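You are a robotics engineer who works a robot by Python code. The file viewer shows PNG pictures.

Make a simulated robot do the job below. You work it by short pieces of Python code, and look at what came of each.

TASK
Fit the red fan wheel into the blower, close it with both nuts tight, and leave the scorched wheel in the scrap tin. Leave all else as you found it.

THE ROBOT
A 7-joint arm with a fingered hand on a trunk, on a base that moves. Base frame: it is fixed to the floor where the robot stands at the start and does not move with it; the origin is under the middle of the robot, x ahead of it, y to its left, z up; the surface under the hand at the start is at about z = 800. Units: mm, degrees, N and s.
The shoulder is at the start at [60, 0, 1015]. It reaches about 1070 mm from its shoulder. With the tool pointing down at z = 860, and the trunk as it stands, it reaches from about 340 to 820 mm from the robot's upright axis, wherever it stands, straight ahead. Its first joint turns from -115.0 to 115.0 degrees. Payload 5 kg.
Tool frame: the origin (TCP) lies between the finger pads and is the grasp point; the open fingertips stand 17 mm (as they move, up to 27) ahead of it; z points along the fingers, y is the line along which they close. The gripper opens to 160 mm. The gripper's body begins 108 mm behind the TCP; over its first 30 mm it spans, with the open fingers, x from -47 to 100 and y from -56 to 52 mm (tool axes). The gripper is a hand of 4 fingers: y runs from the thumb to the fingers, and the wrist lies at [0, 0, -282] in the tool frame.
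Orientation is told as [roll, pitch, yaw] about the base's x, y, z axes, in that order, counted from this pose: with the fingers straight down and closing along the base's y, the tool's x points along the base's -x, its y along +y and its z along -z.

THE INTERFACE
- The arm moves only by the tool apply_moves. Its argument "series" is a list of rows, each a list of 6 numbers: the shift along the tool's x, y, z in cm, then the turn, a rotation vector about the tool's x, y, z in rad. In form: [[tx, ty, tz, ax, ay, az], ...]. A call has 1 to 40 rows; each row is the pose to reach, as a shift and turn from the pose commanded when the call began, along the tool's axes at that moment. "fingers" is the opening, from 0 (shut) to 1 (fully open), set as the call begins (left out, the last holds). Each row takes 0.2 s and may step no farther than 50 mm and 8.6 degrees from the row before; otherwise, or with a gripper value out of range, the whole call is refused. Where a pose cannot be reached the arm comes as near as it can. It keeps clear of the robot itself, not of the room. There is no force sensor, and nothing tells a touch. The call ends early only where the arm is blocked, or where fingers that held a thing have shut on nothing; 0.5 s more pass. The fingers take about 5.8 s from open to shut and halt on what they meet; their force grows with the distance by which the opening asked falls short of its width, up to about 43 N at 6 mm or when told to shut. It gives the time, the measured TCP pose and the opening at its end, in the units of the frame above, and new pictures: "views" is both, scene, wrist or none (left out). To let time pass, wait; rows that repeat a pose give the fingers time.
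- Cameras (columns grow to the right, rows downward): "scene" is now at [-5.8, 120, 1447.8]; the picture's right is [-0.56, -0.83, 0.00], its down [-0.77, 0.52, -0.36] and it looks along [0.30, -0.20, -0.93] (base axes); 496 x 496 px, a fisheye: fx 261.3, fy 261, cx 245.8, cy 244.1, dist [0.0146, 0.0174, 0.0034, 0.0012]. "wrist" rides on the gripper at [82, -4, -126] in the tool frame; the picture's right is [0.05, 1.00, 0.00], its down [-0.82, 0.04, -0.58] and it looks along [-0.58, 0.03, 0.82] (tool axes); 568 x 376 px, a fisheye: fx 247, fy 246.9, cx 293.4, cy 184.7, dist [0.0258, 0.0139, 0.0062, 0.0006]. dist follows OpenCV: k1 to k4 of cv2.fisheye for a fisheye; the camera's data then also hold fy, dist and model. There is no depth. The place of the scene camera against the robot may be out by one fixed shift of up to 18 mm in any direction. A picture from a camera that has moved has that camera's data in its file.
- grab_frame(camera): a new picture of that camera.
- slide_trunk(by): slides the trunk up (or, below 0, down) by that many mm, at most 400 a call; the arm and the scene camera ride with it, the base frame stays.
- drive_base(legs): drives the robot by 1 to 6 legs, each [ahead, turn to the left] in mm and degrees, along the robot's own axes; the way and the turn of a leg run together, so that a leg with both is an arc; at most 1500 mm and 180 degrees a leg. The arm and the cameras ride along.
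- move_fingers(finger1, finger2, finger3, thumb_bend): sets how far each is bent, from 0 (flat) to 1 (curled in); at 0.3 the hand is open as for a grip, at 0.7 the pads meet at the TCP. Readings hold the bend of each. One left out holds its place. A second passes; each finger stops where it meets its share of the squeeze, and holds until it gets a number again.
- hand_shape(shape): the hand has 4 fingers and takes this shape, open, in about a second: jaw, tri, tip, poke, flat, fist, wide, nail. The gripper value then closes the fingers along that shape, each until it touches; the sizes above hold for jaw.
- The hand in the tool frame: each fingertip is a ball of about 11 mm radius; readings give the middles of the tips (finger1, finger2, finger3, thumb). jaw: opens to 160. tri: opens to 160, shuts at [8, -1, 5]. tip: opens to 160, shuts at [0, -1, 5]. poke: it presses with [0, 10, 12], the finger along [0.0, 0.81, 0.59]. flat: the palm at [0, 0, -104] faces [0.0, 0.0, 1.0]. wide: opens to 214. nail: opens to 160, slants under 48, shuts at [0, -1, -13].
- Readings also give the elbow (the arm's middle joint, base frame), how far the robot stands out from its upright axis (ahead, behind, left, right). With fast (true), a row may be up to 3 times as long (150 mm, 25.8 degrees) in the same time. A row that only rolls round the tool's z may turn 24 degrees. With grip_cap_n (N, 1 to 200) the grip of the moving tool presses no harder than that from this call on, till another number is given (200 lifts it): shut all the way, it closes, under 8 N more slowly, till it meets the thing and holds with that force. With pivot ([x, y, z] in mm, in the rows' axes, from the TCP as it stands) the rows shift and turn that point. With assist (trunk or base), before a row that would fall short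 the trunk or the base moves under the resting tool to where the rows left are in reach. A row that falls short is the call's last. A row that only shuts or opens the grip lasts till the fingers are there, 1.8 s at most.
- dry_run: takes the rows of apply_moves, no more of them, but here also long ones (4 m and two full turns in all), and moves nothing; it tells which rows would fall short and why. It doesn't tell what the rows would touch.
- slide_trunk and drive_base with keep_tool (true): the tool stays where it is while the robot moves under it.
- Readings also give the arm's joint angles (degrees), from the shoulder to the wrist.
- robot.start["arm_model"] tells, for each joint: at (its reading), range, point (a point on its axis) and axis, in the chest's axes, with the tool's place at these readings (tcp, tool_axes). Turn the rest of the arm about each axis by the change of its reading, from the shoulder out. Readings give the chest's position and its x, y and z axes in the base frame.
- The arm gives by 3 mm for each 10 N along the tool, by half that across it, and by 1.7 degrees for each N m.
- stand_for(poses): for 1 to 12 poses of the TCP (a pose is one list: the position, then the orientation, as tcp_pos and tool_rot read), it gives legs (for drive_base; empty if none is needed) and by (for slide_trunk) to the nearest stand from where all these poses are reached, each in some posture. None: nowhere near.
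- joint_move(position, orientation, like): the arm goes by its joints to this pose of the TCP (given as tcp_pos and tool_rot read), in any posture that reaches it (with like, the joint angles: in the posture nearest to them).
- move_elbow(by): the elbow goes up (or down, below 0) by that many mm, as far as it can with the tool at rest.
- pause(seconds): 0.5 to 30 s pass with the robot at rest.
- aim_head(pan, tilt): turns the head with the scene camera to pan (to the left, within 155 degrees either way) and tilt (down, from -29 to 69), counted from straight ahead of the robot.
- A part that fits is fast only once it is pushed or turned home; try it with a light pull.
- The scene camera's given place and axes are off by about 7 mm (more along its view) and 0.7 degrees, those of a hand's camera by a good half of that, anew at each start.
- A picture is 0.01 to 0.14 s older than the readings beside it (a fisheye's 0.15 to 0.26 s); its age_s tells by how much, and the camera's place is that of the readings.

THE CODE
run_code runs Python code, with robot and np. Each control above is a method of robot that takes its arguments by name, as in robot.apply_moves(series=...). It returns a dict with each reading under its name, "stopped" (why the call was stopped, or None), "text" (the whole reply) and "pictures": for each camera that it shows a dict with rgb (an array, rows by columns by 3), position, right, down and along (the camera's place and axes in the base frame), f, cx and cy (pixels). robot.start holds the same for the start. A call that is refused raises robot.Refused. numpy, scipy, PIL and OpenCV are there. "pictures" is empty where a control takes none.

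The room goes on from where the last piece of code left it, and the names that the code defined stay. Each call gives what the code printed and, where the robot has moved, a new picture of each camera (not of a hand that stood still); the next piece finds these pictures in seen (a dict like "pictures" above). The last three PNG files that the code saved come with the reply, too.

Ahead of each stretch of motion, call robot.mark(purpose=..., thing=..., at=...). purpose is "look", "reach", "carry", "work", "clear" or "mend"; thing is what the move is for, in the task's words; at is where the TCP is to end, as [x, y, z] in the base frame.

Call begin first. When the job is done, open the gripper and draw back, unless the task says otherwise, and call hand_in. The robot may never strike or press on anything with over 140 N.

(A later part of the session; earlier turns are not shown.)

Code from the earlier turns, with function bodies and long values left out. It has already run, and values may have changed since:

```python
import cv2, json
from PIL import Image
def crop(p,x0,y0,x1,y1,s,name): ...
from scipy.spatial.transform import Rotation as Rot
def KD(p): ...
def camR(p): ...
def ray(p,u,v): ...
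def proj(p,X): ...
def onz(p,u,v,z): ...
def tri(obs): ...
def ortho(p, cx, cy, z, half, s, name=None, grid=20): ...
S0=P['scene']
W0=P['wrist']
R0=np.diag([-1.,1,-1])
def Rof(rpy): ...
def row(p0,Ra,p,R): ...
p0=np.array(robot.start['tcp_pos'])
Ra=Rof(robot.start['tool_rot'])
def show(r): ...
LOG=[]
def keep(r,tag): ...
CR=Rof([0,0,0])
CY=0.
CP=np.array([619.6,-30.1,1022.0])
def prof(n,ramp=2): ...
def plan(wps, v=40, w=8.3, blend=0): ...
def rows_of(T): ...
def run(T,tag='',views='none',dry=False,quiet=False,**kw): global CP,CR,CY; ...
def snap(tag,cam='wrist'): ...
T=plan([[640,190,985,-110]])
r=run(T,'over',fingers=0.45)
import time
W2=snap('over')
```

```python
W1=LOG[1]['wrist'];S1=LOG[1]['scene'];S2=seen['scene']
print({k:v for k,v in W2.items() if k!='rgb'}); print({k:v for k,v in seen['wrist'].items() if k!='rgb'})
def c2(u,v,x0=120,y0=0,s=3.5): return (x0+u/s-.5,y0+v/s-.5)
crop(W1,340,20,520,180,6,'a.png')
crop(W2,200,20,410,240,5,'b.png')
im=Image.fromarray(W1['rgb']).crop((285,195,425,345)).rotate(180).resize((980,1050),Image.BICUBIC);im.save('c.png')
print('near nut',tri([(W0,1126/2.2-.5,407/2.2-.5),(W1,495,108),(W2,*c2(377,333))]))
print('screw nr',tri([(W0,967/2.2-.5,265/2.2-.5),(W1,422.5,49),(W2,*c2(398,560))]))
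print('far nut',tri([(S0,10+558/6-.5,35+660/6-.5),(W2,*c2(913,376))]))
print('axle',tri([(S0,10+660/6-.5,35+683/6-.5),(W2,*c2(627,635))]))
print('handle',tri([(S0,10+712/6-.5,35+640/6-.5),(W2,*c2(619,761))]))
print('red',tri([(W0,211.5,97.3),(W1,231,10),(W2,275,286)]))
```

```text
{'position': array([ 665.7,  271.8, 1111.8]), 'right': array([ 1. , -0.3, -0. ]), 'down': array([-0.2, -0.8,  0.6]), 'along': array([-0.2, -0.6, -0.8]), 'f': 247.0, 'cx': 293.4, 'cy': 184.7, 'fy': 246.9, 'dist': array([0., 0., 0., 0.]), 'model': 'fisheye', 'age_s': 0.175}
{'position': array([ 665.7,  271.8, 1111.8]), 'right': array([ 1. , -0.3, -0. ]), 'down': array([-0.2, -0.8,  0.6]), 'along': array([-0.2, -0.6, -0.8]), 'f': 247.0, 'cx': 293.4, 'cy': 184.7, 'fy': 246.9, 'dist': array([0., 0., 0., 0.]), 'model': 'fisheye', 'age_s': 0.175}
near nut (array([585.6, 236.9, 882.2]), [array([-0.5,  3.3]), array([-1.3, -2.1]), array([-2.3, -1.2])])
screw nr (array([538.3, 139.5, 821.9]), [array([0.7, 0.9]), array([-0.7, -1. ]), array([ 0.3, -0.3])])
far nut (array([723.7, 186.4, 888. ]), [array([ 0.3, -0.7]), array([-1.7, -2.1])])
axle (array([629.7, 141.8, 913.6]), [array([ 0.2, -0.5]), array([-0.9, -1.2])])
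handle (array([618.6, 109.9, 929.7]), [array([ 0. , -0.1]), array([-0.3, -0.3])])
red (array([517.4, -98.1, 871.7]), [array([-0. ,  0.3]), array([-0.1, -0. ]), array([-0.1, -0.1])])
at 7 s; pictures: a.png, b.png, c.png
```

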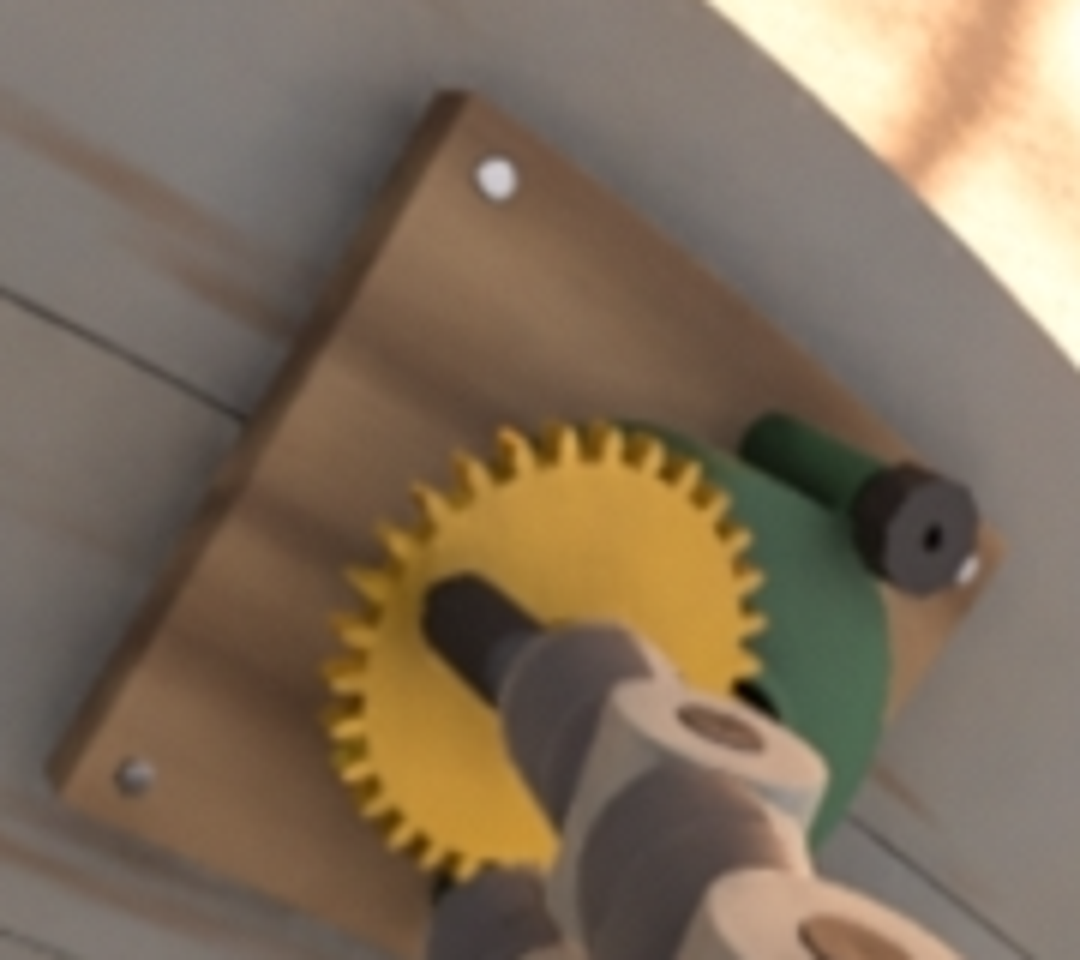

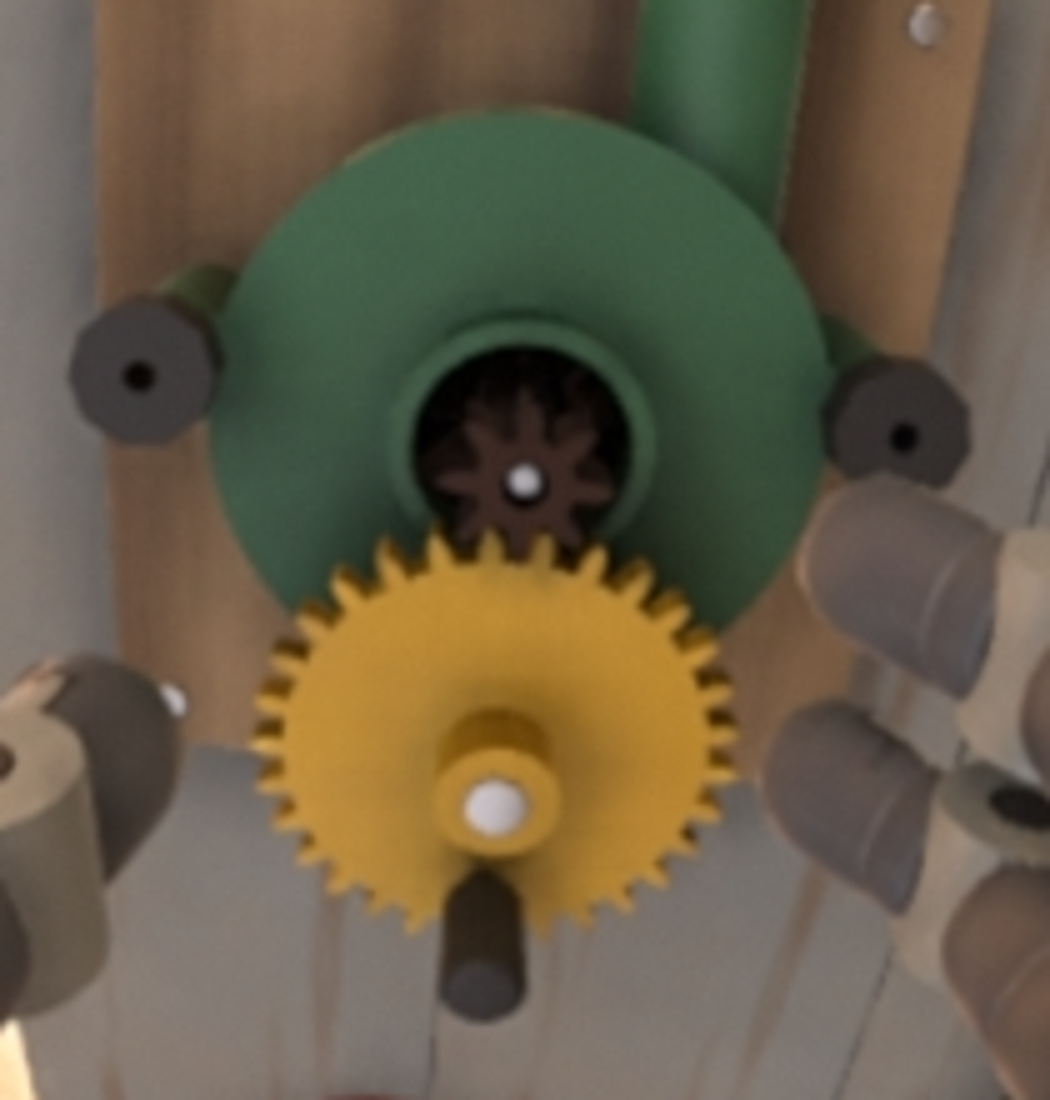

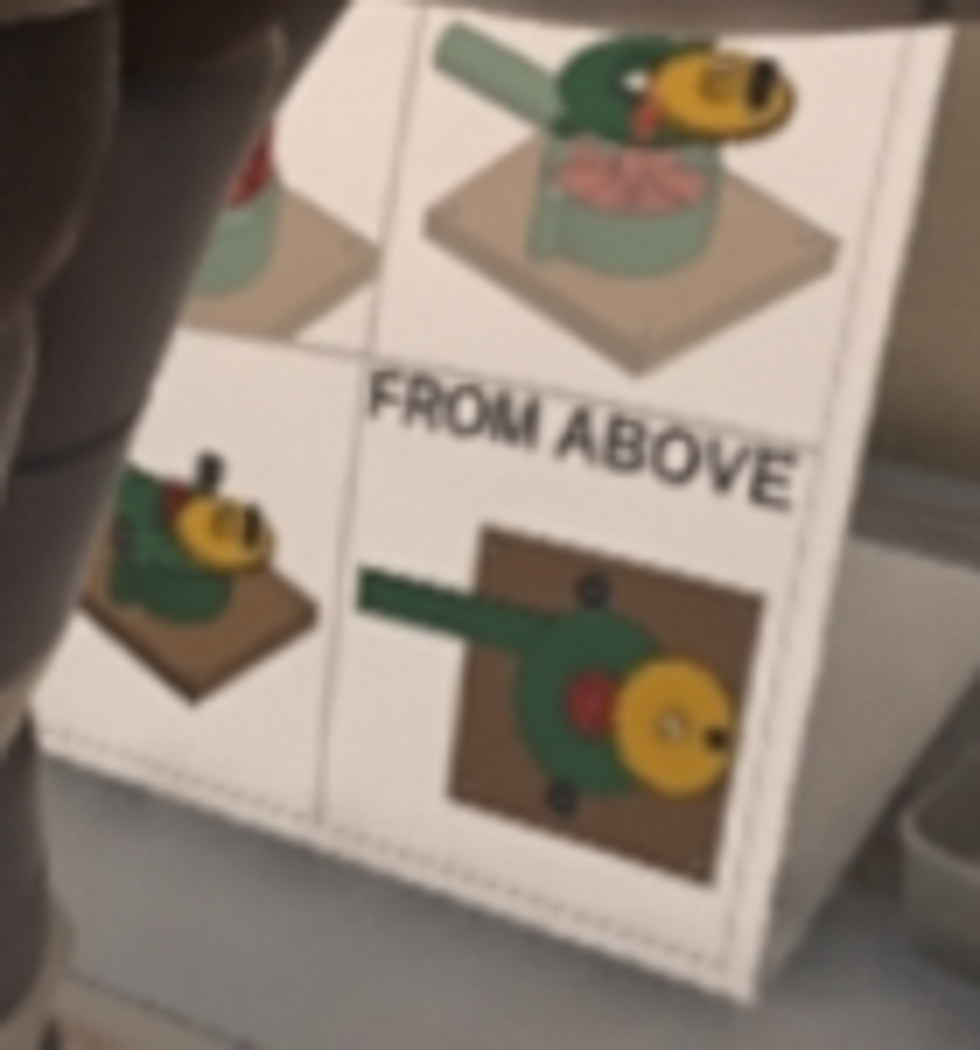

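```python
def toolcam(e):
    p=dict(e['wrist']); return p
WT=dict(W2);WT.update(position=np.array([82,-4,-126.]),right=R0.T@W0['right'],down=R0.T@W0['down'],along=R0.T@W0['along'])
def onx(p,u,v,x):
    d=ray(p,u,v); o=np.array(p['position']); return o+d*(x-o[0])/d[0]
for nm,uv,x in [('f1 dist',(420,132.5),42),('f1 mid',(476,177),43),('f2 dist',(404,181),12),('th dist',(193.5,172.5),13),('th mid',(134,215),14),
                ('open f1 dist',(459,141),42),('open f1 mid',(483,179),43),('open th dist',(145,171),13),('open th mid',(139,215),14)]:
    print(nm,onx(WT,*uv,x))
print(proj(WT,LOG[2]['r']['fingertips']))
crop(W2,80,90,540,376,2.6,'a.png')
```

```text
f1 dist [ 42.   61.7 -19. ]
f1 mid [ 43.   67.3 -60.5]
f2 dist [ 12.   61.7 -18.4]
th dist [ 13.  -53.7 -20.4]
th mid [ 14.  -70.2 -57.2]
open f1 dist [ 42.   84.  -23.6]
open f1 mid [ 43.   70.4 -61.6]
open th dist [ 13.  -84.3 -20.5]
open th mid [ 14.  -67.6 -56.9]
[[374.6 132.1]
 [364.3 174.7]
 [456.2 229.3]
 [216.4 169.5]]
at 7 s; pictures: a.png
```

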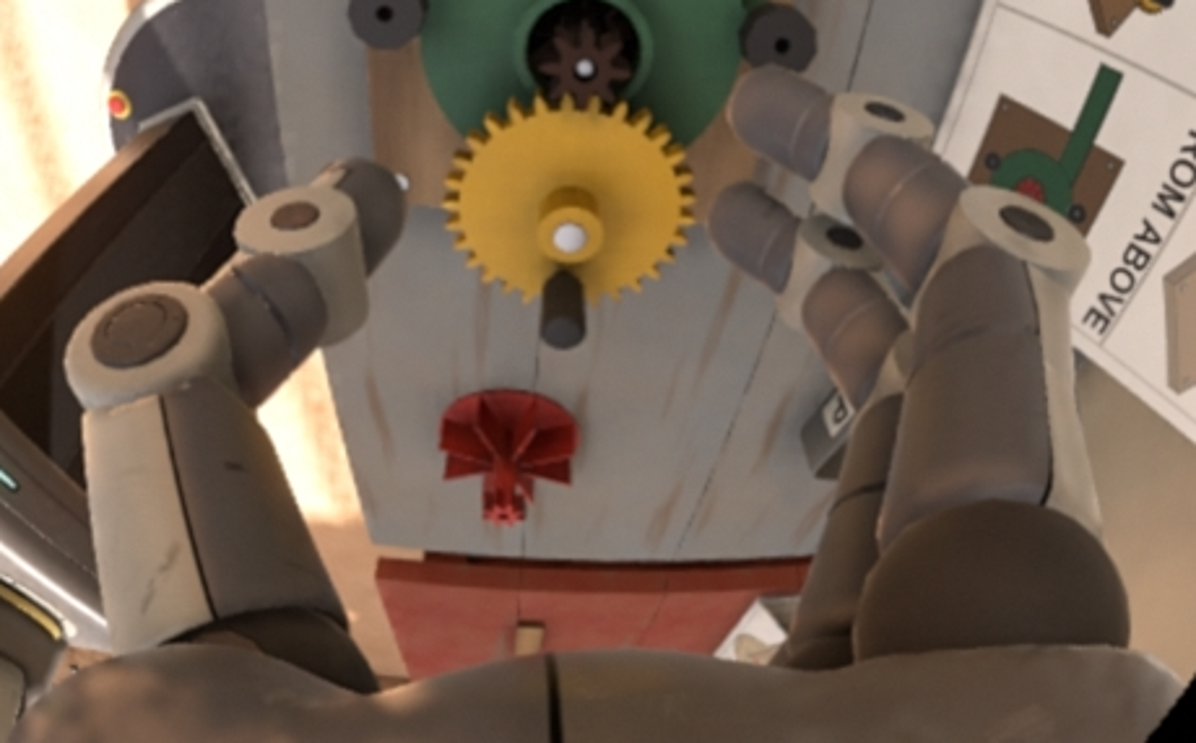

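```python
def fing(tag='',**kw):
    r=robot.move_fingers(**kw); keep(r,tag)
    print(len(LOG)-1,tag,'|',r['stopped'],r['tcp_pos'],r['tool_rot'],'w',r['grip_width'],r['bend'],r['fingertips']); return r
robot.mark(purpose='reach',thing='near nut',at=[586,238,925])
fing('tuck',finger1=0.72,finger2=0.57,finger3=0.72,thumb_bend=0.57)
T=plan([[586,238,960,-215],[586,238,925,-245]],blend=20)
run(T,dry=True)
r=run(T,'above near')
time.sleep(.4);W3=snap('above near')
crop(W3,140,0,460,260,3.5,'a.png')
```

```text
4 tuck | None [639.1, 191.9, 984.4] [-0.4, -0.1, -109.5] w 41.7 [0.72, 0.56, 0.45, 0.56] [[29.6, 7.1, 3.8], [-0.1, 39.0, 5.8], [-30.0, 57.0, 15.2], [0.5, -41.5, 4.2]]
19 every row is in reach
fingertips at the last pose, as now bent (base frame): [[591.0, 209.0, 922.0], [550.0, 222.0, 920.0], [521.0, 242.0, 911.0], [622.0, 256.0, 922.0]]
5 above near cmd [586. 238. 925.] -245.0 | None [585.9, 238.8, 927.7] [0.3, -0.1, 115.4] w 41.6 [0.72, 0.56, 0.72, 0.56] [[29.6, 6.6, 4.0], [-0.1, 39.0, 5.8], [-29.8, 6.7, 4.2], [0.5, -41.5, 4.2]] j [-47.0, 24.7, -23.3, 107.8, -3.2, 58.7, 156.6]
6 above near
at 13 s; pictures: scene, wrist, a.png
```

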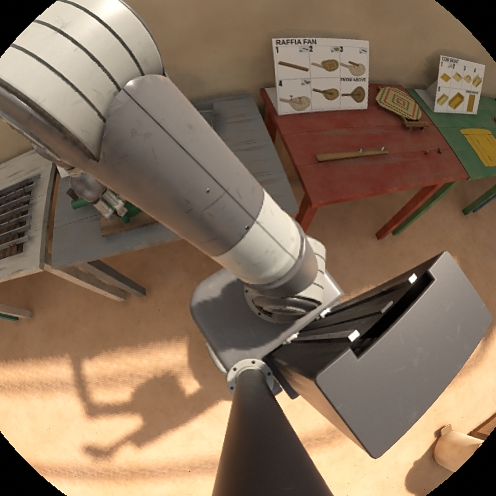

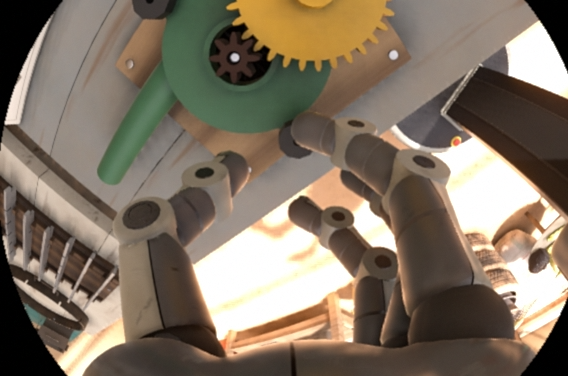

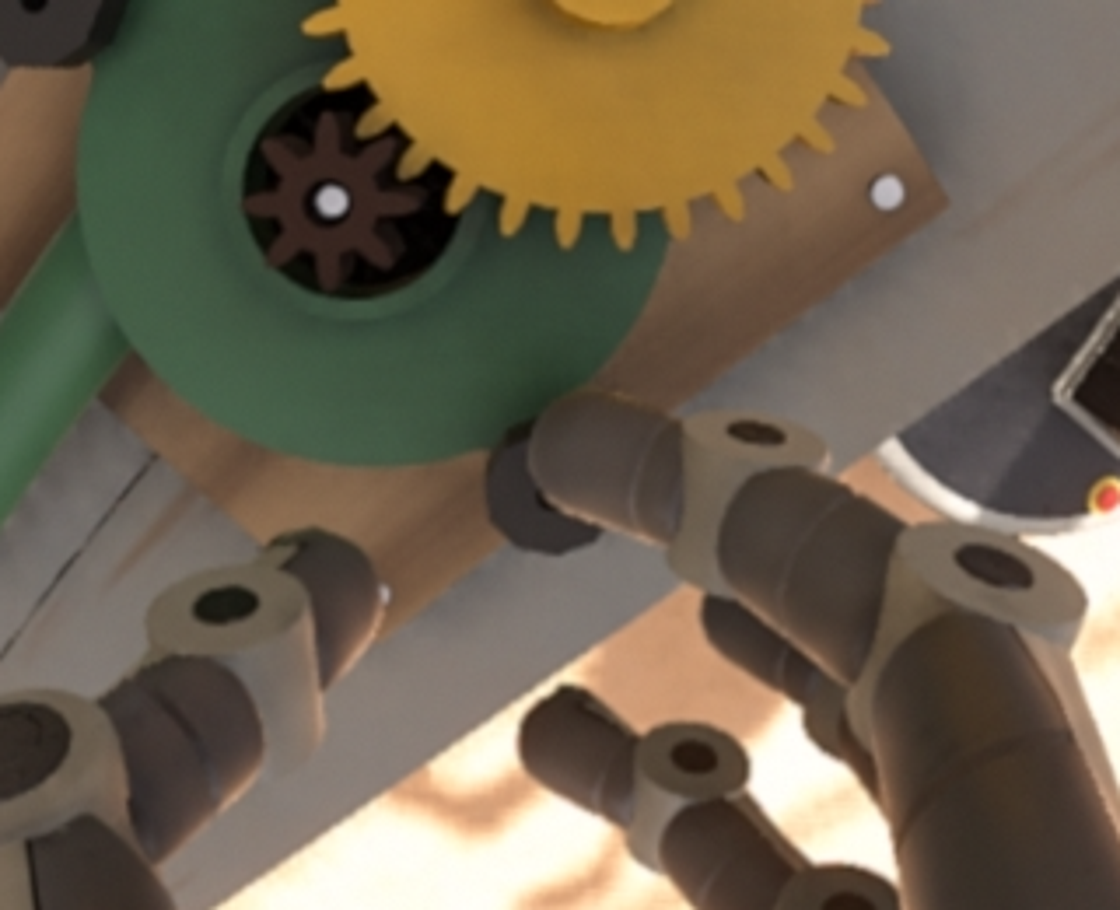

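```python
from scipy.optimize import least_squares
def blob(p,u,v,rad=6,bright=True,ch=None):
    im=np.asarray(p['rgb']).astype(np.float32)
    g=im[...,2] if (bright and ch is None) else (im.mean(2) if ch is None else im[...,ch])
    s=8
    for it in range(2):
        xs=np.arange(-rad*s,rad*s+1)/s; X,Y=np.meshgrid(u+xs,v+xs)
        q=cv2.remap(g,X.astype(np.float32),Y.astype(np.float32),cv2.INTER_CUBIC)
        if not bright: q=-q
        rr=np.hypot(X-u,Y-v); hi=q[rr<rad*.5].max(); lo=np.median(q[(rr>rad*.85)&(rr<rad)])
        m=((q>(hi+lo)/2)&(rr<rad)).astype(np.uint8); n,l=cv2.connectedComponents(m)
        k=l.flat[np.argmax(np.where(rr<rad*.5,q,-1e9))]; m=l==k; u,v=X[m].mean(),Y[m].mean()
    return float(u),float(v)
def reading(i):
    while 'tcp_pos' not in LOG[i]['r']: i-=1
    return LOG[i]['r']
OBS=[]
def add(i,name,u,v,rad=None,bright=True,sig=.5,ch=None):
    if rad: u,v=blob(LOG[i]['wrist'],u,v,rad,bright,ch)
    OBS[:]=[o for o in OBS if (o[0],o[1])!=(i,name)]; OBS.append((i,name,u,v,sig))
add(0,'s_nr',439,120,5);add(0,'s_fr',364.2,222.3,None,sig=.8);add(0,'s_nl',513.6,175.4,None,sig=1.2);add(0,'red',211.5,97.3,7,False,ch=0);add(0,'nut1',511.3,184.5,None,sig=1)
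add(1,'s_nr',422.5,49,6);add(1,'s_fr',340+136/6-.5,20+776/6-.5,sig=.8);add(1,'nut1',495,109,4,False);add(1,'red',231,10,5,False,ch=0)
add(3,'s_nl',*c2(390,38),7);add(3,'s_fl',*c2(929,87),sig=.7);add(3,'nut1',*c2(377,333),6,False);add(3,'nut2',*c2(913,376),6,False);add(3,'pin',*c2(647,406),6);add(3,'axle',*c2(627,635),10);add(3,'red',80+507/2.6-.5,90+517/2.6-.5,sig=.8)
add(6,'pin',*c2(331,201,140),7);add(6,'s_nr',*c2(887,192,140),8);add(6,'s_fl',129.5,63.5,sig=1);add(6,'nut2',*c2(35,0,140),sig=1.2)
CAMR0=R0.T@camR(W0)
for i in (0,1,3,6):
    rd=reading(i);Rr=Rof(rd['tool_rot']);p=LOG[i]['wrist']
    print(i,Rr.T@(p['position']-rd['tcp_pos']),np.round(Rot.from_matrix(Rr.T@camR(p)@CAMR0.T).as_rotvec(degrees=True),2).tolist())
def campose(tp,tR,cal):
    p=dict(W0);R=tR@Rot.from_rotvec(cal[3:6],degrees=True).as_matrix()@CAMR0
    p.update(position=tp+tR@cal[:3],right=R[:,0],down=R[:,1],along=R[:,2]); return p
EXTRA=[]
def BA(verbose=True):
    global CAL,PT,FR
    fr=sorted({o[0] for o in OBS}); names=sorted({o[1] for o in OBS if sum(q[1]==o[1] for q in OBS)>1})
    x0=np.r_[82,-4,-126,0,0,0,np.zeros(6*len(fr)),np.concatenate([tri([(LOG[o[0]]['wrist'],o[2],o[3]) for o in OBS if o[1]==n])[0] for n in names])]
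    def un(x):
        F={}
        for k,i in enumerate(fr):
            d=x[6+6*k:12+6*k];rd=reading(i);F[i]=(np.array(rd['tcp_pos'])+d[:3],Rot.from_rotvec(d[3:],degrees=True).as_matrix()@Rof(rd['tool_rot']))
        return x[:6],F,dict(zip(names,x[6+6*len(fr):].reshape(-1,3)))
    def res(x):
        cal,F,pt=un(x); out=[(cal-x0[:6])/[2.5,2.5,3,.3,.3,.3],x[6:6+6*len(fr)]/np.tile([.6,.6,.6,.1,.1,.1],len(fr))]
        C={i:campose(*F[i],cal) for i in fr}
        for i in fr: out.append((F[i][0]+F[i][1]@[82,-4,-126]-LOG[i]['wrist']['position'])/1.6)
        for i,n,u,v,s in OBS:
            if n in pt: out.append((proj(C[i],pt[n])[0]-[u,v])/s)
        for f in EXTRA: out.append(np.atleast_1d(f(cal,F,pt)))
        return np.concatenate(out)
    s=least_squares(res,x0,loss='soft_l1',f_scale=2); CAL,FR,PT=un(s.x)
    sd=np.sqrt(np.diag(np.linalg.inv(s.jac.T@s.jac)))
    if verbose:
        print('cal',np.round(CAL,2).tolist(),'sd',np.round(sd[:6],2).tolist(),'cost',round(s.cost,1))
        for k,n in enumerate(names): print(n,PT[n],'sd',sd[6+6*len(fr)+3*k:][:3],[(o[0],np.round(proj(campose(*FR[o[0]],CAL),PT[n])[0]-o[2:4],1).tolist()) for o in OBS if o[1]==n and np.abs(proj(campose(*FR[o[0]],CAL),PT[n])[0]-o[2:4]).max()>.7])
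        for i in fr[-6:]: print('frame',i,FR[i][0],'-read',FR[i][0]-reading(i)['tcp_pos'],'-cmd',FR[i][0]-LOG[i]['cmd'][0])
def cam(i):
    rd=reading(i); f=FR.get(i,(np.array(rd['tcp_pos']),Rof(rd['tool_rot']))); p=campose(*f,CAL); p['rgb']=LOG[i]['wrist']['rgb']; return p
EXTRA.append(lambda c,F,pt: np.array([pt['s_nr'][2]-pt['s_nl'][2],pt['s_nr'][2]-pt['s_fr'][2],pt['s_nr'][2]-pt['s_fl'][2],pt['nut1'][2]-pt['nut2'][2]])/.3)
BA()
```

```text
0 [  80.2   -2.  -124.9] [-0.0, 0.0, -0.1]
1 [  80.1   -1.6 -127.7] [0.05, -0.11, -0.16]
3 [  83.6   -2.6 -127.5] [-0.11, -0.16, -0.02]
6 [  80.    -6.2 -124.9] [0.08, -0.01, 0.01]
cal [82.67, -4.46, -125.99, -0.03, -0.1, 0.0] sd [0.98, 0.97, 3.0, 0.19, 0.2, 0.19] cost 16.2
nut1 [586.3 235.6 884.2] sd [0.7 0.8 3.3] [(0, [-0.3, 4.3])]
nut2 [723.7 183.2 884.2] sd [0.9 0.8 3.3] [(6, [1.0, -0.6])]
pin [650.3 196.8 894.7] sd [0.5 0.6 3.6] []
red [514.9 -99.2 875.1] sd [0.9 1.  3.6] []
s_fl [762.1 256.  824.1] sd [1.1 1.  3.3] []
s_fr [694.6  76.1 824.1] sd [1.4 1.1 3.3] []
s_nl [605.1 316.1 824. ] sd [1.1 1.  3.3] [(0, [0.5, 2.0])]
s_nr [536.8 136.6 824.1] sd [0.6 0.6 3.3] []
frame 0 [544.9 -31.  942.5] -read [ 0.6  0.3 -0. ] -cmd [ 0.6 -0.4 -0. ]
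frame 1 [ 619.5  -30.  1021.7] -read [-0.2  0.1  0.2] -cmd [-0.1  0.1 -0.3]
frame 3 [639.3 192.5 984.6] -read [0.2 0.2 0.2] -cmd [-0.7  2.5 -0.4]
frame 6 [586.  239.1 927.4] -read [ 0.1  0.3 -0.3] -cmd [-0.   1.1  2.4]
at 13 s; pictures: none, as the robot has not moved
```

```python
OBS[:]=[o for o in OBS if (o[0],o[1]) not in [(0,'nut1'),(0,'s_nl')]]
def circ(c,r,n=72): 
    a=np.linspace(0,2*np.pi,n,endpoint=False); return np.array(c)+np.stack([r*np.cos(a),r*np.sin(a),0*a],1)
def sph(p,c,r,n=36):
    d=np.array(c)-p['position'];D=np.linalg.norm(d);d/=D;a=np.cross(d,[1,0,0]);a/=np.linalg.norm(a);b=np.cross(d,a);t=np.linspace(0,2*np.pi,n,endpoint=False)
    return np.array(c)-d*r*r/D+r*np.sqrt(1-r*r/D/D)*(np.outer(np.cos(t),a)+np.outer(np.sin(t),b))
def overlay(p,sets,box,s,name=None,gamma=1):
    x0,y0,x1,y1=box
    rgb=(255*(np.asarray(p['rgb'])/255.)**gamma).astype(np.uint8)
    im=np.array(Image.fromarray(rgb).crop(box).resize((int((x1-x0)*s),int((y1-y0)*s)),Image.BICUBIC))
    cols=[(0,255,255),(255,0,255),(255,255,255),(0,255,0),(80,120,255),(255,60,60)]
    for k,X in enumerate(sets):
        for u,v in proj(p,X): cv2.circle(im,(int(round((u+.5-x0)*s-.5)),int(round((v+.5-y0)*s-.5))),1,cols[k%6],-1)
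    if name: Image.fromarray(im).save(name)
    return im
def tcam(i,cal=None):
    p=campose(np.zeros(3),np.eye(3),CAL if cal is None else cal);p['rgb']=LOG[i]['wrist']['rgb'];return p
ims=[]
for i in (0,3,6):
    p=tcam(i);ims.append(overlay(p,[sph(p,c,11) for c in reading(i)['fingertips']],(120,105,480,235),3.6,gamma=.7))
Image.fromarray(np.vstack(ims)).save('a.png')
BA(False)
ctr=PT['pin'][:2]
Image.fromarray(np.hstack([ortho(cam(i),*ctr,868,100,3.3) for i in (3,6)])).save('b.png')
Image.fromarray(np.hstack([ortho(cam(i),540,-50,800,130,1.8) for i in (0,1,3)])).save('c.png')
```

```text
Traceback (most recent call last):
  File "code11", line 23, in <module>
    BA(False)
    ~~^^^^^^^
  File "code10", line 51, in BA
    s=least_squares(res,x0,loss='soft_l1',f_scale=2); CAL,FR,PT=un(s.x)
  File "code10", line 49, in res
    for f in EXTRA: out.append(np.atleast_1d(f(cal,F,pt)))
                                             ~^^^^^^^^^^
  File "code10", line 59, in <lambda>
    EXTRA.append(lambda c,F,pt: np.array([pt['s_nr'][2]-pt['s_nl'][2],pt['s_nr'][2]-pt['s_fr'][2],pt['s_nr'][2]-pt['s_fl'][2],pt['nut1'][2]-pt['nut2'][2]])/.3)
                                                        ~~^^^^^^^^
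KeyError: 's_nl'
at 13 s; pictures: a.png
```

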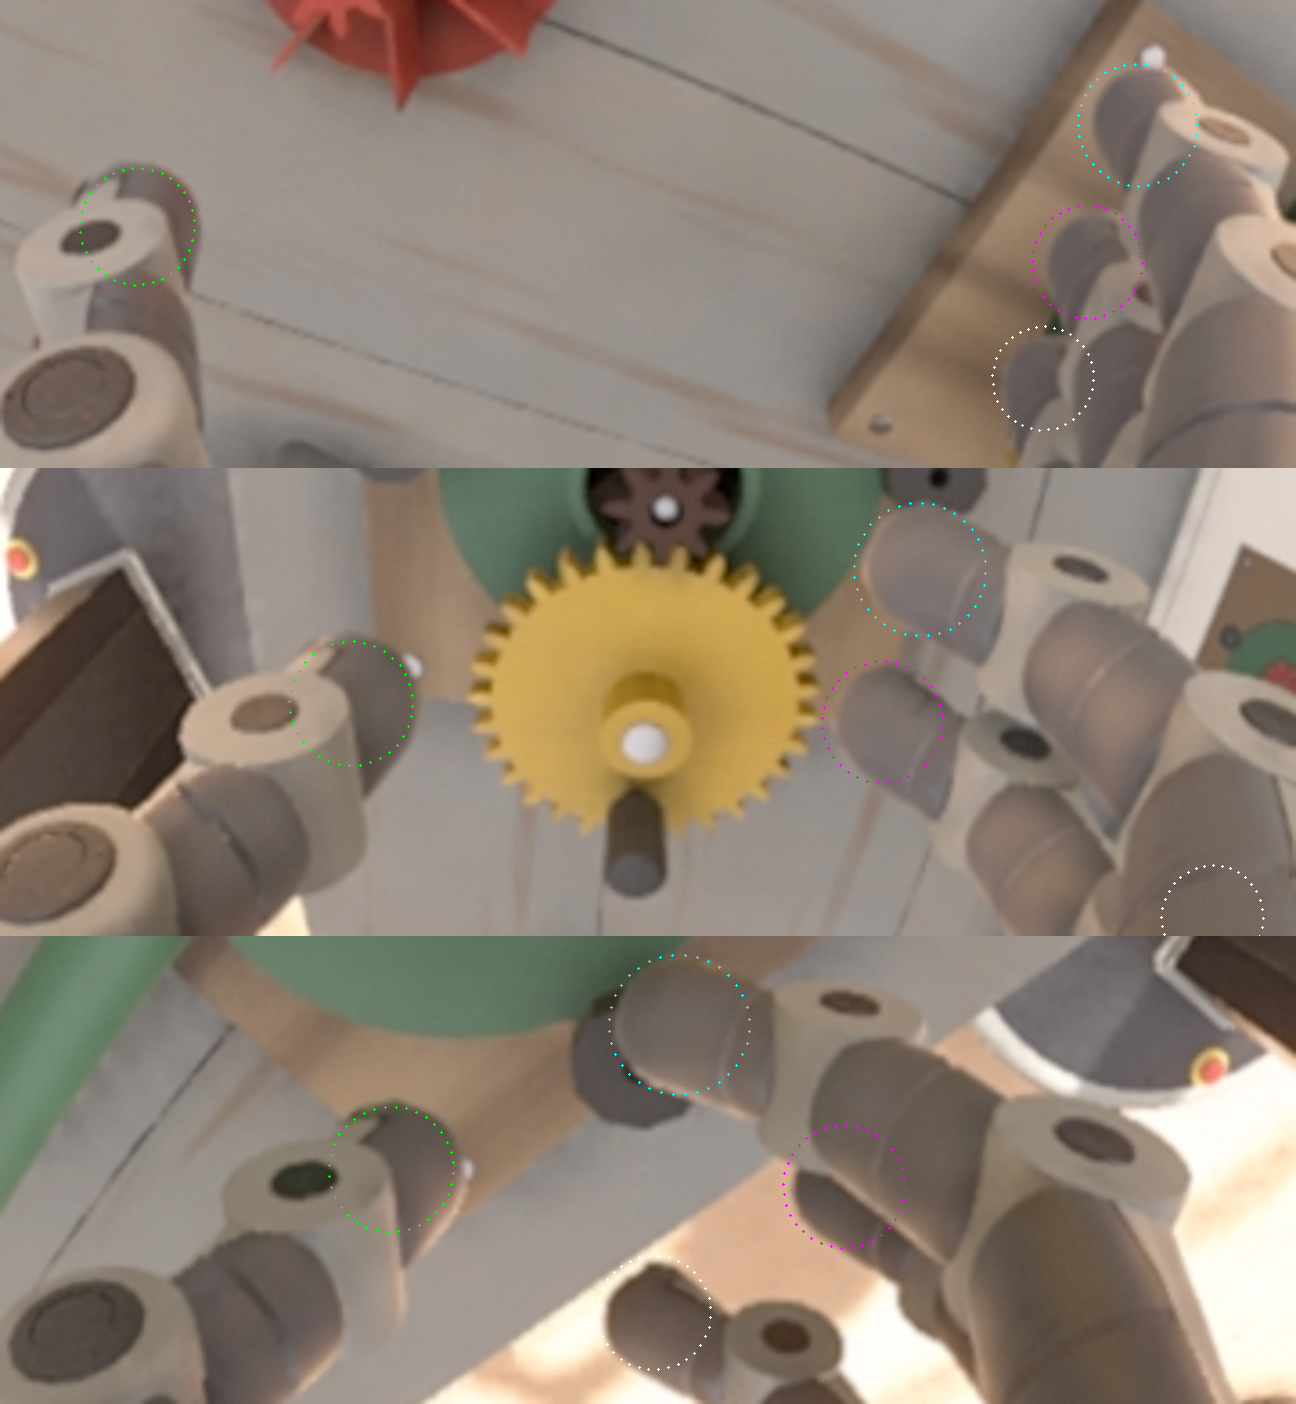

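```python
SIL=[(0,0,1090,125),(0,0,1140,68),(0,1,1044,268),(0,2,1001,385),(0,3,201,232),(0,3,135,162),
(3,0,862,570-468),(3,0,925,507-468),(3,1,833,718-468),(3,1,890,667-468),(3,3,421,700-468),(3,3,350,636-468),
(6,0,615,1020-936),(6,0,682,955-936),(6,2,606,1318-936),(6,3,466,1175-936),(6,3,393,1101-936)]
def silres(cal,F,pt,raw=False):
    p=campose(np.zeros(3),np.eye(3),cal); d=[]
    for i,k,u,v in SIL:
        c=np.array(reading(i)['fingertips'][k]); c[0]=[30,0,-30,0][k]
        d.append(np.linalg.norm(np.cross(ray(p,120+u/3.6-.5,105+v/3.6-.5),c-p['position'])))
    d=np.array(d);th=np.array([s[1]==3 for s in SIL])
    if raw: return d
    d[th]-=d[th].mean();d[~th]-=d[~th].mean(); return d/.45
add(6,'s_nl',246.3,169.2,sig=1.5)
EXTRA.append(silres)
BA();print(silres(CAL,0,0,True))
ctr=PT['pin'][:2]
Image.fromarray(np.hstack([ortho(cam(i),*ctr,866,100,3.3) for i in (3,6)])).save('b.png')
Image.fromarray(np.hstack([ortho(cam(i),540,-50,800,130,1.8) for i in (0,1,3)])).save('c.png')
```

```text
cal [81.79, -5.03, -124.27, -0.08, 0.04, -0.04] sd [0.48, 0.6, 0.95, 0.15, 0.16, 0.14] cost 12.4
nut1 [586.8 235.3 883.7] sd [0.7 0.7 1.5] []
nut2 [723.2 183.5 883.8] sd [0.8 0.7 1.5] [(6, [0.9, -0.7])]
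pin [650.2 197.  894.4] sd [0.5 0.5 1.7] []
red [515.2 -99.6 872.5] sd [0.7 1.  2.1] []
s_fl [762.2 256.1 821.9] sd [1.1 1.  1.5] []
s_fr [694.5  76.2 821.9] sd [1.4 1.1 1.5] []
s_nl [604.9 316.  821.9] sd [0.9 1.  1.5] [(6, [-1.1, 0.0])]
s_nr [536.7 136.8 821.9] sd [0.6 0.6 1.5] []
frame 0 [544.6 -30.9 942.3] -read [ 0.3  0.4 -0.2] -cmd [ 0.3 -0.3 -0.2]
frame 1 [ 619.6  -29.9 1021.9] -read [-0.1  0.2  0.4] -cmd [ 0.   0.2 -0.1]
frame 3 [639.6 192.3 984.6] -read [0.5 0.  0.2] -cmd [-0.4  2.3 -0.4]
frame 6 [586.  239.  927.4] -read [ 0.1  0.2 -0.3] -cmd [0.  1.  2.4]
[10.2 10.2 10.  10.2 12.7 12.9 10.7 10.2 10.  10.2 12.5 12.2 10.5 10.7
  9.7 13.1 12.9]
at 13 s; pictures: b.png, c.png
```

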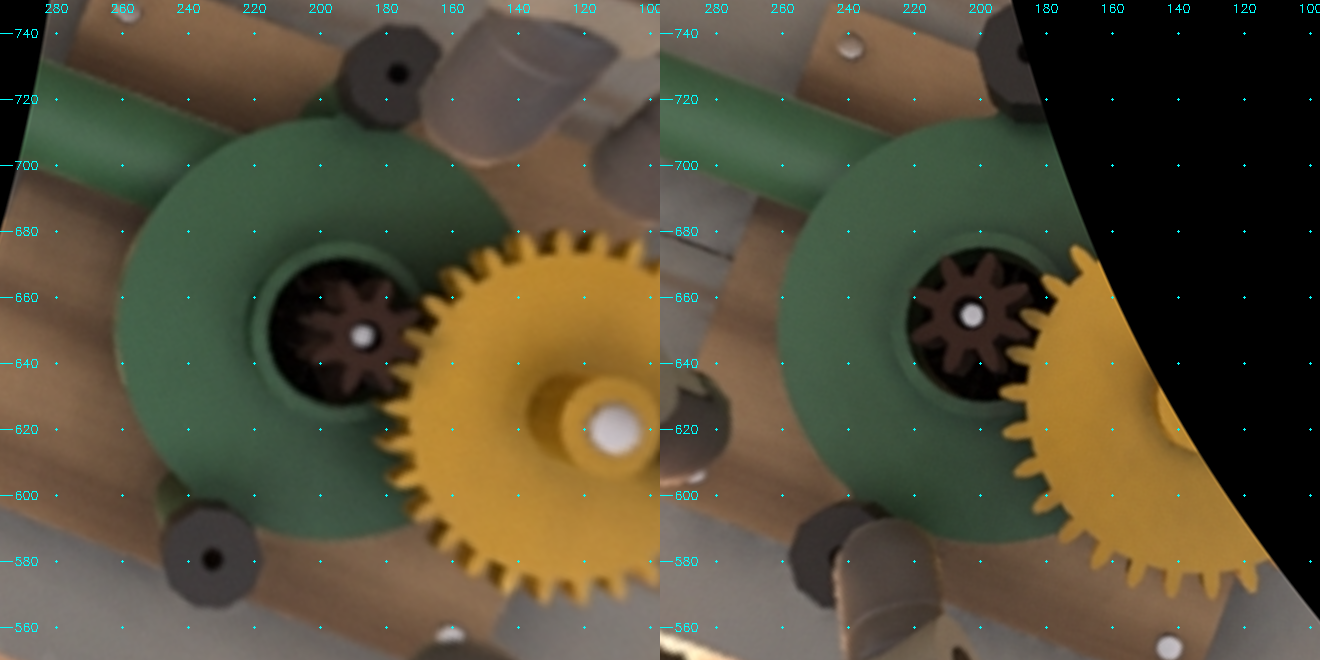

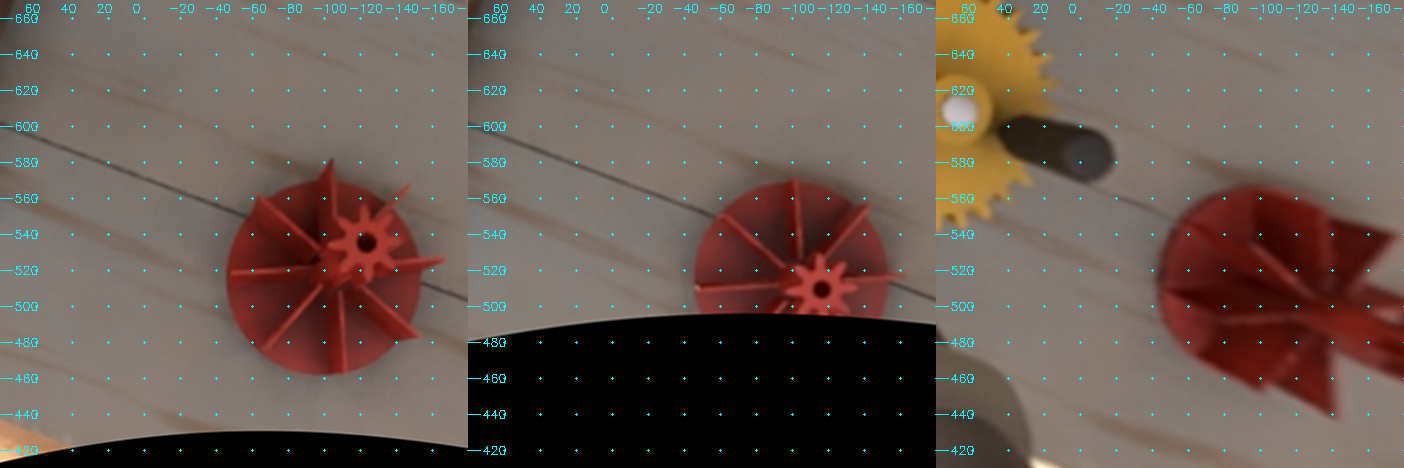

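```python
robot.mark(purpose='reach',thing='near nut',at=[586.8,235.3,884.5])
r=run(plan([[586.8,234.8,884,-245]],v=15),'at near')
time.sleep(.4);W=snap('at near')
i=len(LOG)-1
overlay(cam(i),[circ(PT['nut1'],14,36),circ(PT['nut1'],3,12),circ([650.3,197.5,865],64)],(150,0,450,240),4,'a.png',gamma=.7)
```

```text
7 at near cmd [586.8 234.8 884. ] -245.0 | None [584.4, 236.5, 885.2] [0.2, -0.1, 115.4] w 41.2 [0.72, 0.56, 0.72, 0.56] [[29.6, 6.6, 4.0], [-0.1, 39.0, 5.8], [-29.8, 6.7, 4.2], [0.5, -41.5, 4.2]] j [-45.8, 28.4, -22.2, 109.5, 0.9, 52.6, 156.4]
8 at near
at 14 s; pictures: scene, wrist, a.png
```

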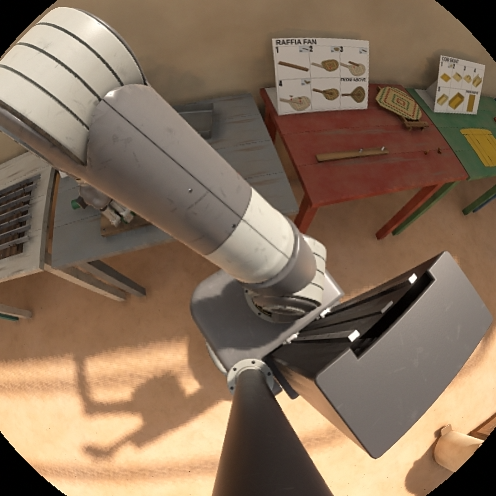

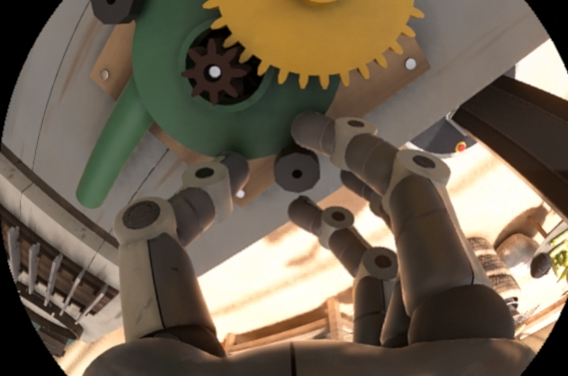

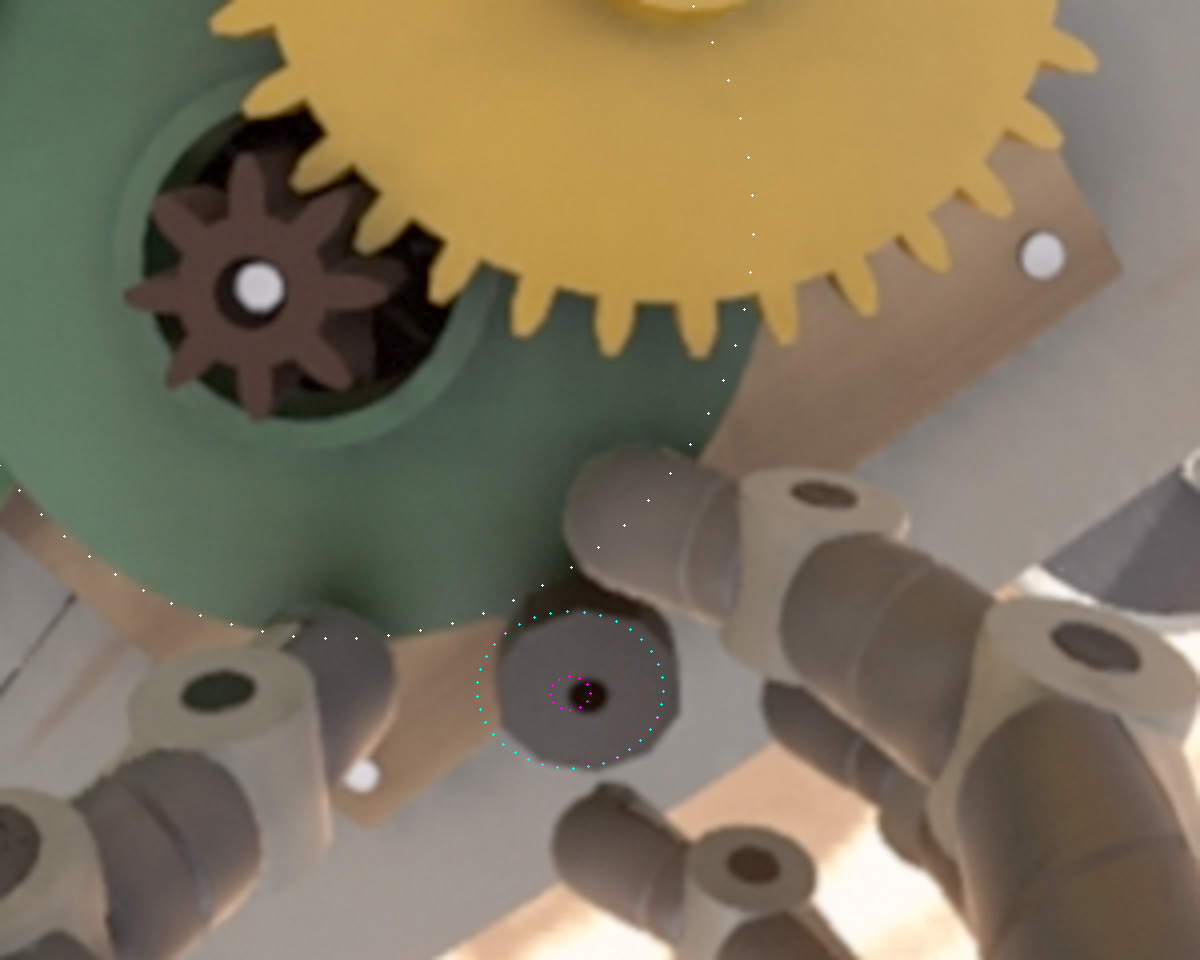

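```python
AM=robot.start['arm_model']
def FK(q,chest=np.array([75.4,-0.3,1095.0]),hd=0.12):
    p=np.array(AM['tcp']);R=np.array(AM['tool_axes']).T
    for k in range(6,-1,-1):
        a=np.array(AM['axis'][k]);Rk=Rot.from_rotvec(a/np.linalg.norm(a)*np.radians(q[k]-AM['at'][k])).as_matrix();o=np.array(AM['point'][k])
        p=o+Rk@(p-o);R=Rk@R
    Rc=Rot.from_euler('z',hd,degrees=True).as_matrix()
    return chest+Rc@p,Rc@R
def rpy(R): return Rot.from_matrix(R@R0.T).as_euler('xyz',degrees=True)
for i in (1,3,6,8):
    rd=reading(i);p,R=FK(rd['joint angles']);c=LOG[i]['cmd'][0]
    print(i,'fk-cmd',p-c,np.round(rpy(R),2).tolist(),'read-cmd',rd['tcp_pos']-c,rd['tool_rot'],'cam-cmd',LOG[i]['wrist']['position']-R@[82,-4,-126]-c,np.round(rpy(camR(LOG[i]['wrist'])@CAMR0.T),2).tolist())
def cc(u,v,box,s): return (box[0]+u/s-.5,box[1]+v/s-.5)
b=(150,0)
add(8,'nut1',*cc(587,696,b,4),8,False);add(8,'pin',*cc(259,287,b,4),9);add(8,'s_nr',*cc(1042,256,b,4),9);add(8,'s_nl',*cc(361,776,b,4),sig=.7);add(8,'s_fl',105,74.5,sig=1)
def BA(verbose=True,last=6):
    global CAL,PT,FR
    fr=sorted({o[0] for o in OBS}); names=sorted({o[1] for o in OBS if sum(q[1]==o[1] for q in OBS)>1})
    x0=np.r_[82,-4,-126,0,0,0,np.zeros(6*len(fr)),np.concatenate([PT[n] if n in PT else tri([(LOG[o[0]]['wrist'],o[2],o[3]) for o in OBS if o[1]==n])[0] for n in names])]
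    fk={i:FK(reading(i)['joint angles']) for i in fr if i>0}
    RD={i:(np.array(reading(i)['tcp_pos']),Rof(reading(i)['tool_rot'])) for i in fr}
    def un(x):
        F={}
        for k,i in enumerate(fr):
            d=x[6+6*k:12+6*k];F[i]=(RD[i][0]+d[:3],Rot.from_rotvec(d[3:],degrees=True).as_matrix()@RD[i][1])
        return x[:6],F,dict(zip(names,x[6+6*len(fr):].reshape(-1,3)))
    def res(x):
        cal,F,pt=un(x); out=[(cal-x0[:6])/[2.5,2.5,3,.3,.3,.3],x[6:6+6*len(fr)]/np.tile([1.1,1.1,1.1,.12,.12,.12],len(fr))]
        C={i:campose(*F[i],cal) for i in fr}
        for i in fr:
            out.append((F[i][0]+F[i][1]@[82,-4,-126]-LOG[i]['wrist']['position'])/1.6)
            if i in fk: out.append((F[i][0]-fk[i][0])/1.2)
        for i,n,u,v,s in OBS:
            if n in pt: out.append((proj(C[i],pt[n])[0]-[u,v])/s)
        for f in EXTRA: out.append(np.atleast_1d(f(cal,F,pt)))
        return np.concatenate(out)
    s=least_squares(res,x0,loss='soft_l1',f_scale=2,max_nfev=12); CAL,FR,PT=un(s.x)
    sd=np.sqrt(np.diag(np.linalg.inv(s.jac.T@s.jac)))
    if verbose:
        print('cal',np.round(CAL,2).tolist(),'sd',np.round(sd[:6],2).tolist(),'cost',round(s.cost,1))
        for k,n in enumerate(names): print(n,PT[n],'sd',sd[6+6*len(fr)+3*k:][:3],[(o[0],np.round(proj(campose(*FR[o[0]],CAL),PT[n])[0]-o[2:4],1).tolist()) for o in OBS if o[1]==n and np.abs(proj(campose(*FR[o[0]],CAL),PT[n])[0]-o[2:4]).max()>.7])
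        for i in fr[-last:]: print('frame',i,FR[i][0],'-read',FR[i][0]-reading(i)['tcp_pos'],'-cmd',FR[i][0]-LOG[i]['cmd'][0],'-fk',FR[i][0]-fk.get(i,FR[i])[0],np.round(rpy(FR[i][1]),2).tolist())
BA()
print('nut in tool',FR[8][1].T@(PT['nut1']-FR[8][0]))
```

```text
1 fk-cmd [0.4 0.3 1. ] [-0.04, -0.08, 0.2] read-cmd [ 0.1  0.  -0.5] [0.0, 0.0, 0.0] cam-cmd [2.2 2.6 1.3] [-0.05, -0.11, 0.16]
3 fk-cmd [0.2 1.4 0.2] [-0.21, -0.07, -109.78] read-cmd [-0.9  2.3 -0.6] [-0.4, -0.1, -109.7] cam-cmd [1.2 3.3 0.9] [-0.29, -0.26, -109.68]
6 fk-cmd [-0.1  0.5  1.4] [0.25, -0.07, 115.32] read-cmd [-0.1  0.8  2.7] [0.3, -0.1, 115.4] cam-cmd [1.3 3.6 1.5] [0.22, -0.11, 115.39]
8 fk-cmd [-1.   1.2  0.6] [0.25, -0.06, 115.29] read-cmd [-2.4  1.7  1.2] [0.2, -0.1, 115.4] cam-cmd [0.3 2.9 1.9] [0.25, -0.09, 115.32]
cal [81.83, -5.01, -124.36, 0.06, 0.04, -0.1] sd [0.47, 0.58, 0.94, 0.15, 0.16, 0.14] cost 15.1
nut1 [586.1 234.8 883.9] sd [0.6 0.7 1.4] []
nut2 [723.1 183.5 883.9] sd [0.9 0.8 1.4] [(6, [0.8, -0.9])]
pin [650.2 196.9 895. ] sd [0.5 0.5 1.5] []
red [515.4 -99.8 873.1] sd [0.8 1.1 2.2] []
s_fl [762.4 256.5 820.5] sd [1.1 1.  1.5] []
s_fr [695.5  76.5 820.5] sd [1.3 1.1 1.5] []
s_nl [603.8 316.2 820.5] sd [0.7 1.  1.5] []
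s_nr [537.  137.1 820.5] sd [0.6 0.6 1.4] []
frame 0 [544.9 -30.6 942.1] -read [ 0.6  0.7 -0.4] -cmd [ 0.6 -0.  -0.4] -fk [0. 0. 0.] [-0.01, 0.0, -0.12]
frame 1 [ 619.8  -29.4 1022.5] -read [0.1 0.7 1. ] -cmd [0.2 0.7 0.5] -fk [-0.3  0.3 -0.6] [-0.01, 0.05, 0.04]
frame 3 [640.  192.  985.2] -read [ 0.9 -0.3  0.8] -cmd [-0.   2.   0.2] -fk [-0.2  0.7 -0. ] [-0.43, -0.13, -109.61]
frame 6 [585.9 239.  926.5] -read [-0.   0.2 -1.2] -cmd [-0.1  1.   1.5] -fk [-0.1  0.5  0.1] [0.32, -0.11, 115.36]
frame 8 [586.1 236.7 885.5] -read [1.7 0.2 0.3] -cmd [-0.7  1.9  1.5] -fk [0.4 0.7 0.8] [0.22, -0.06, 115.38]
nut in tool [1.7 0.8 1.6]
at 14 s; pictures: none, as the robot has not moved
```

```python
FKB=np.array([0,.55,0.])
def pose(i=-1):
    rd=reading(i if i>=0 else len(LOG)+i);p,R=FK(rd['joint angles']);p=p+FKB
    Rr=Rof(rd['tool_rot']); return .8*p+.2*np.array(rd['tcp_pos']),Rot.from_rotvec(.5*Rot.from_matrix(Rr@R.T).as_rotvec()).as_matrix()@R
def cam(i):
    p=campose(*(FR[i] if i in FR else pose(i)),CAL); p['rgb']=LOG[i]['wrist']['rgb']; return p
def look(tag):
    time.sleep(.3);snap(tag);i=len(LOG)-1;print(' pose',pose(i)[0],np.round(rpy(pose(i)[1]),2).tolist());return i
run([[586.8,233.3,883.5,-245]],'centre')
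robot.mark(purpose='work',thing='near nut',at=[586,235,885])
fing('pinch',finger2=0.68,thumb_bend=0.68)
i0=look('pinched')
NB=(230,110,370,230)
overlay(tcam(i0),[circ([0,0,1],14,18)],NB,7,'a.png',gamma=.6)
```

```text
9 centre cmd [586.8 233.3 883.5] -245.0 | None [585.9, 235.1, 885.3] [-0.4, -0.1, 115.1] w 40.0 [0.72, 0.56, 0.72, 0.57] [[29.6, 6.6, 4.0], [-0.1, 39.0, 5.8], [-29.8, 6.7, 4.2], [0.0, -38.9, 4.5]] j [-45.7, 28.1, -22.3, 109.9, 1.2, 51.9, 156.5]
10 pinch | None [585.6, 234.9, 887.2] [-0.5, 0.1, 114.9] w 27.2 [0.72, 0.63, 0.72, 0.67] [[29.6, 6.6, 4.0], [-0.2, 23.1, 7.8], [-29.8, 6.7, 4.2], [0.2, -23.6, 5.6]]
11 pinched
 pose [587.2 235.  887.1] [-0.47, 0.03, 114.88]
at 16 s; pictures: scene, wrist, a.png
```

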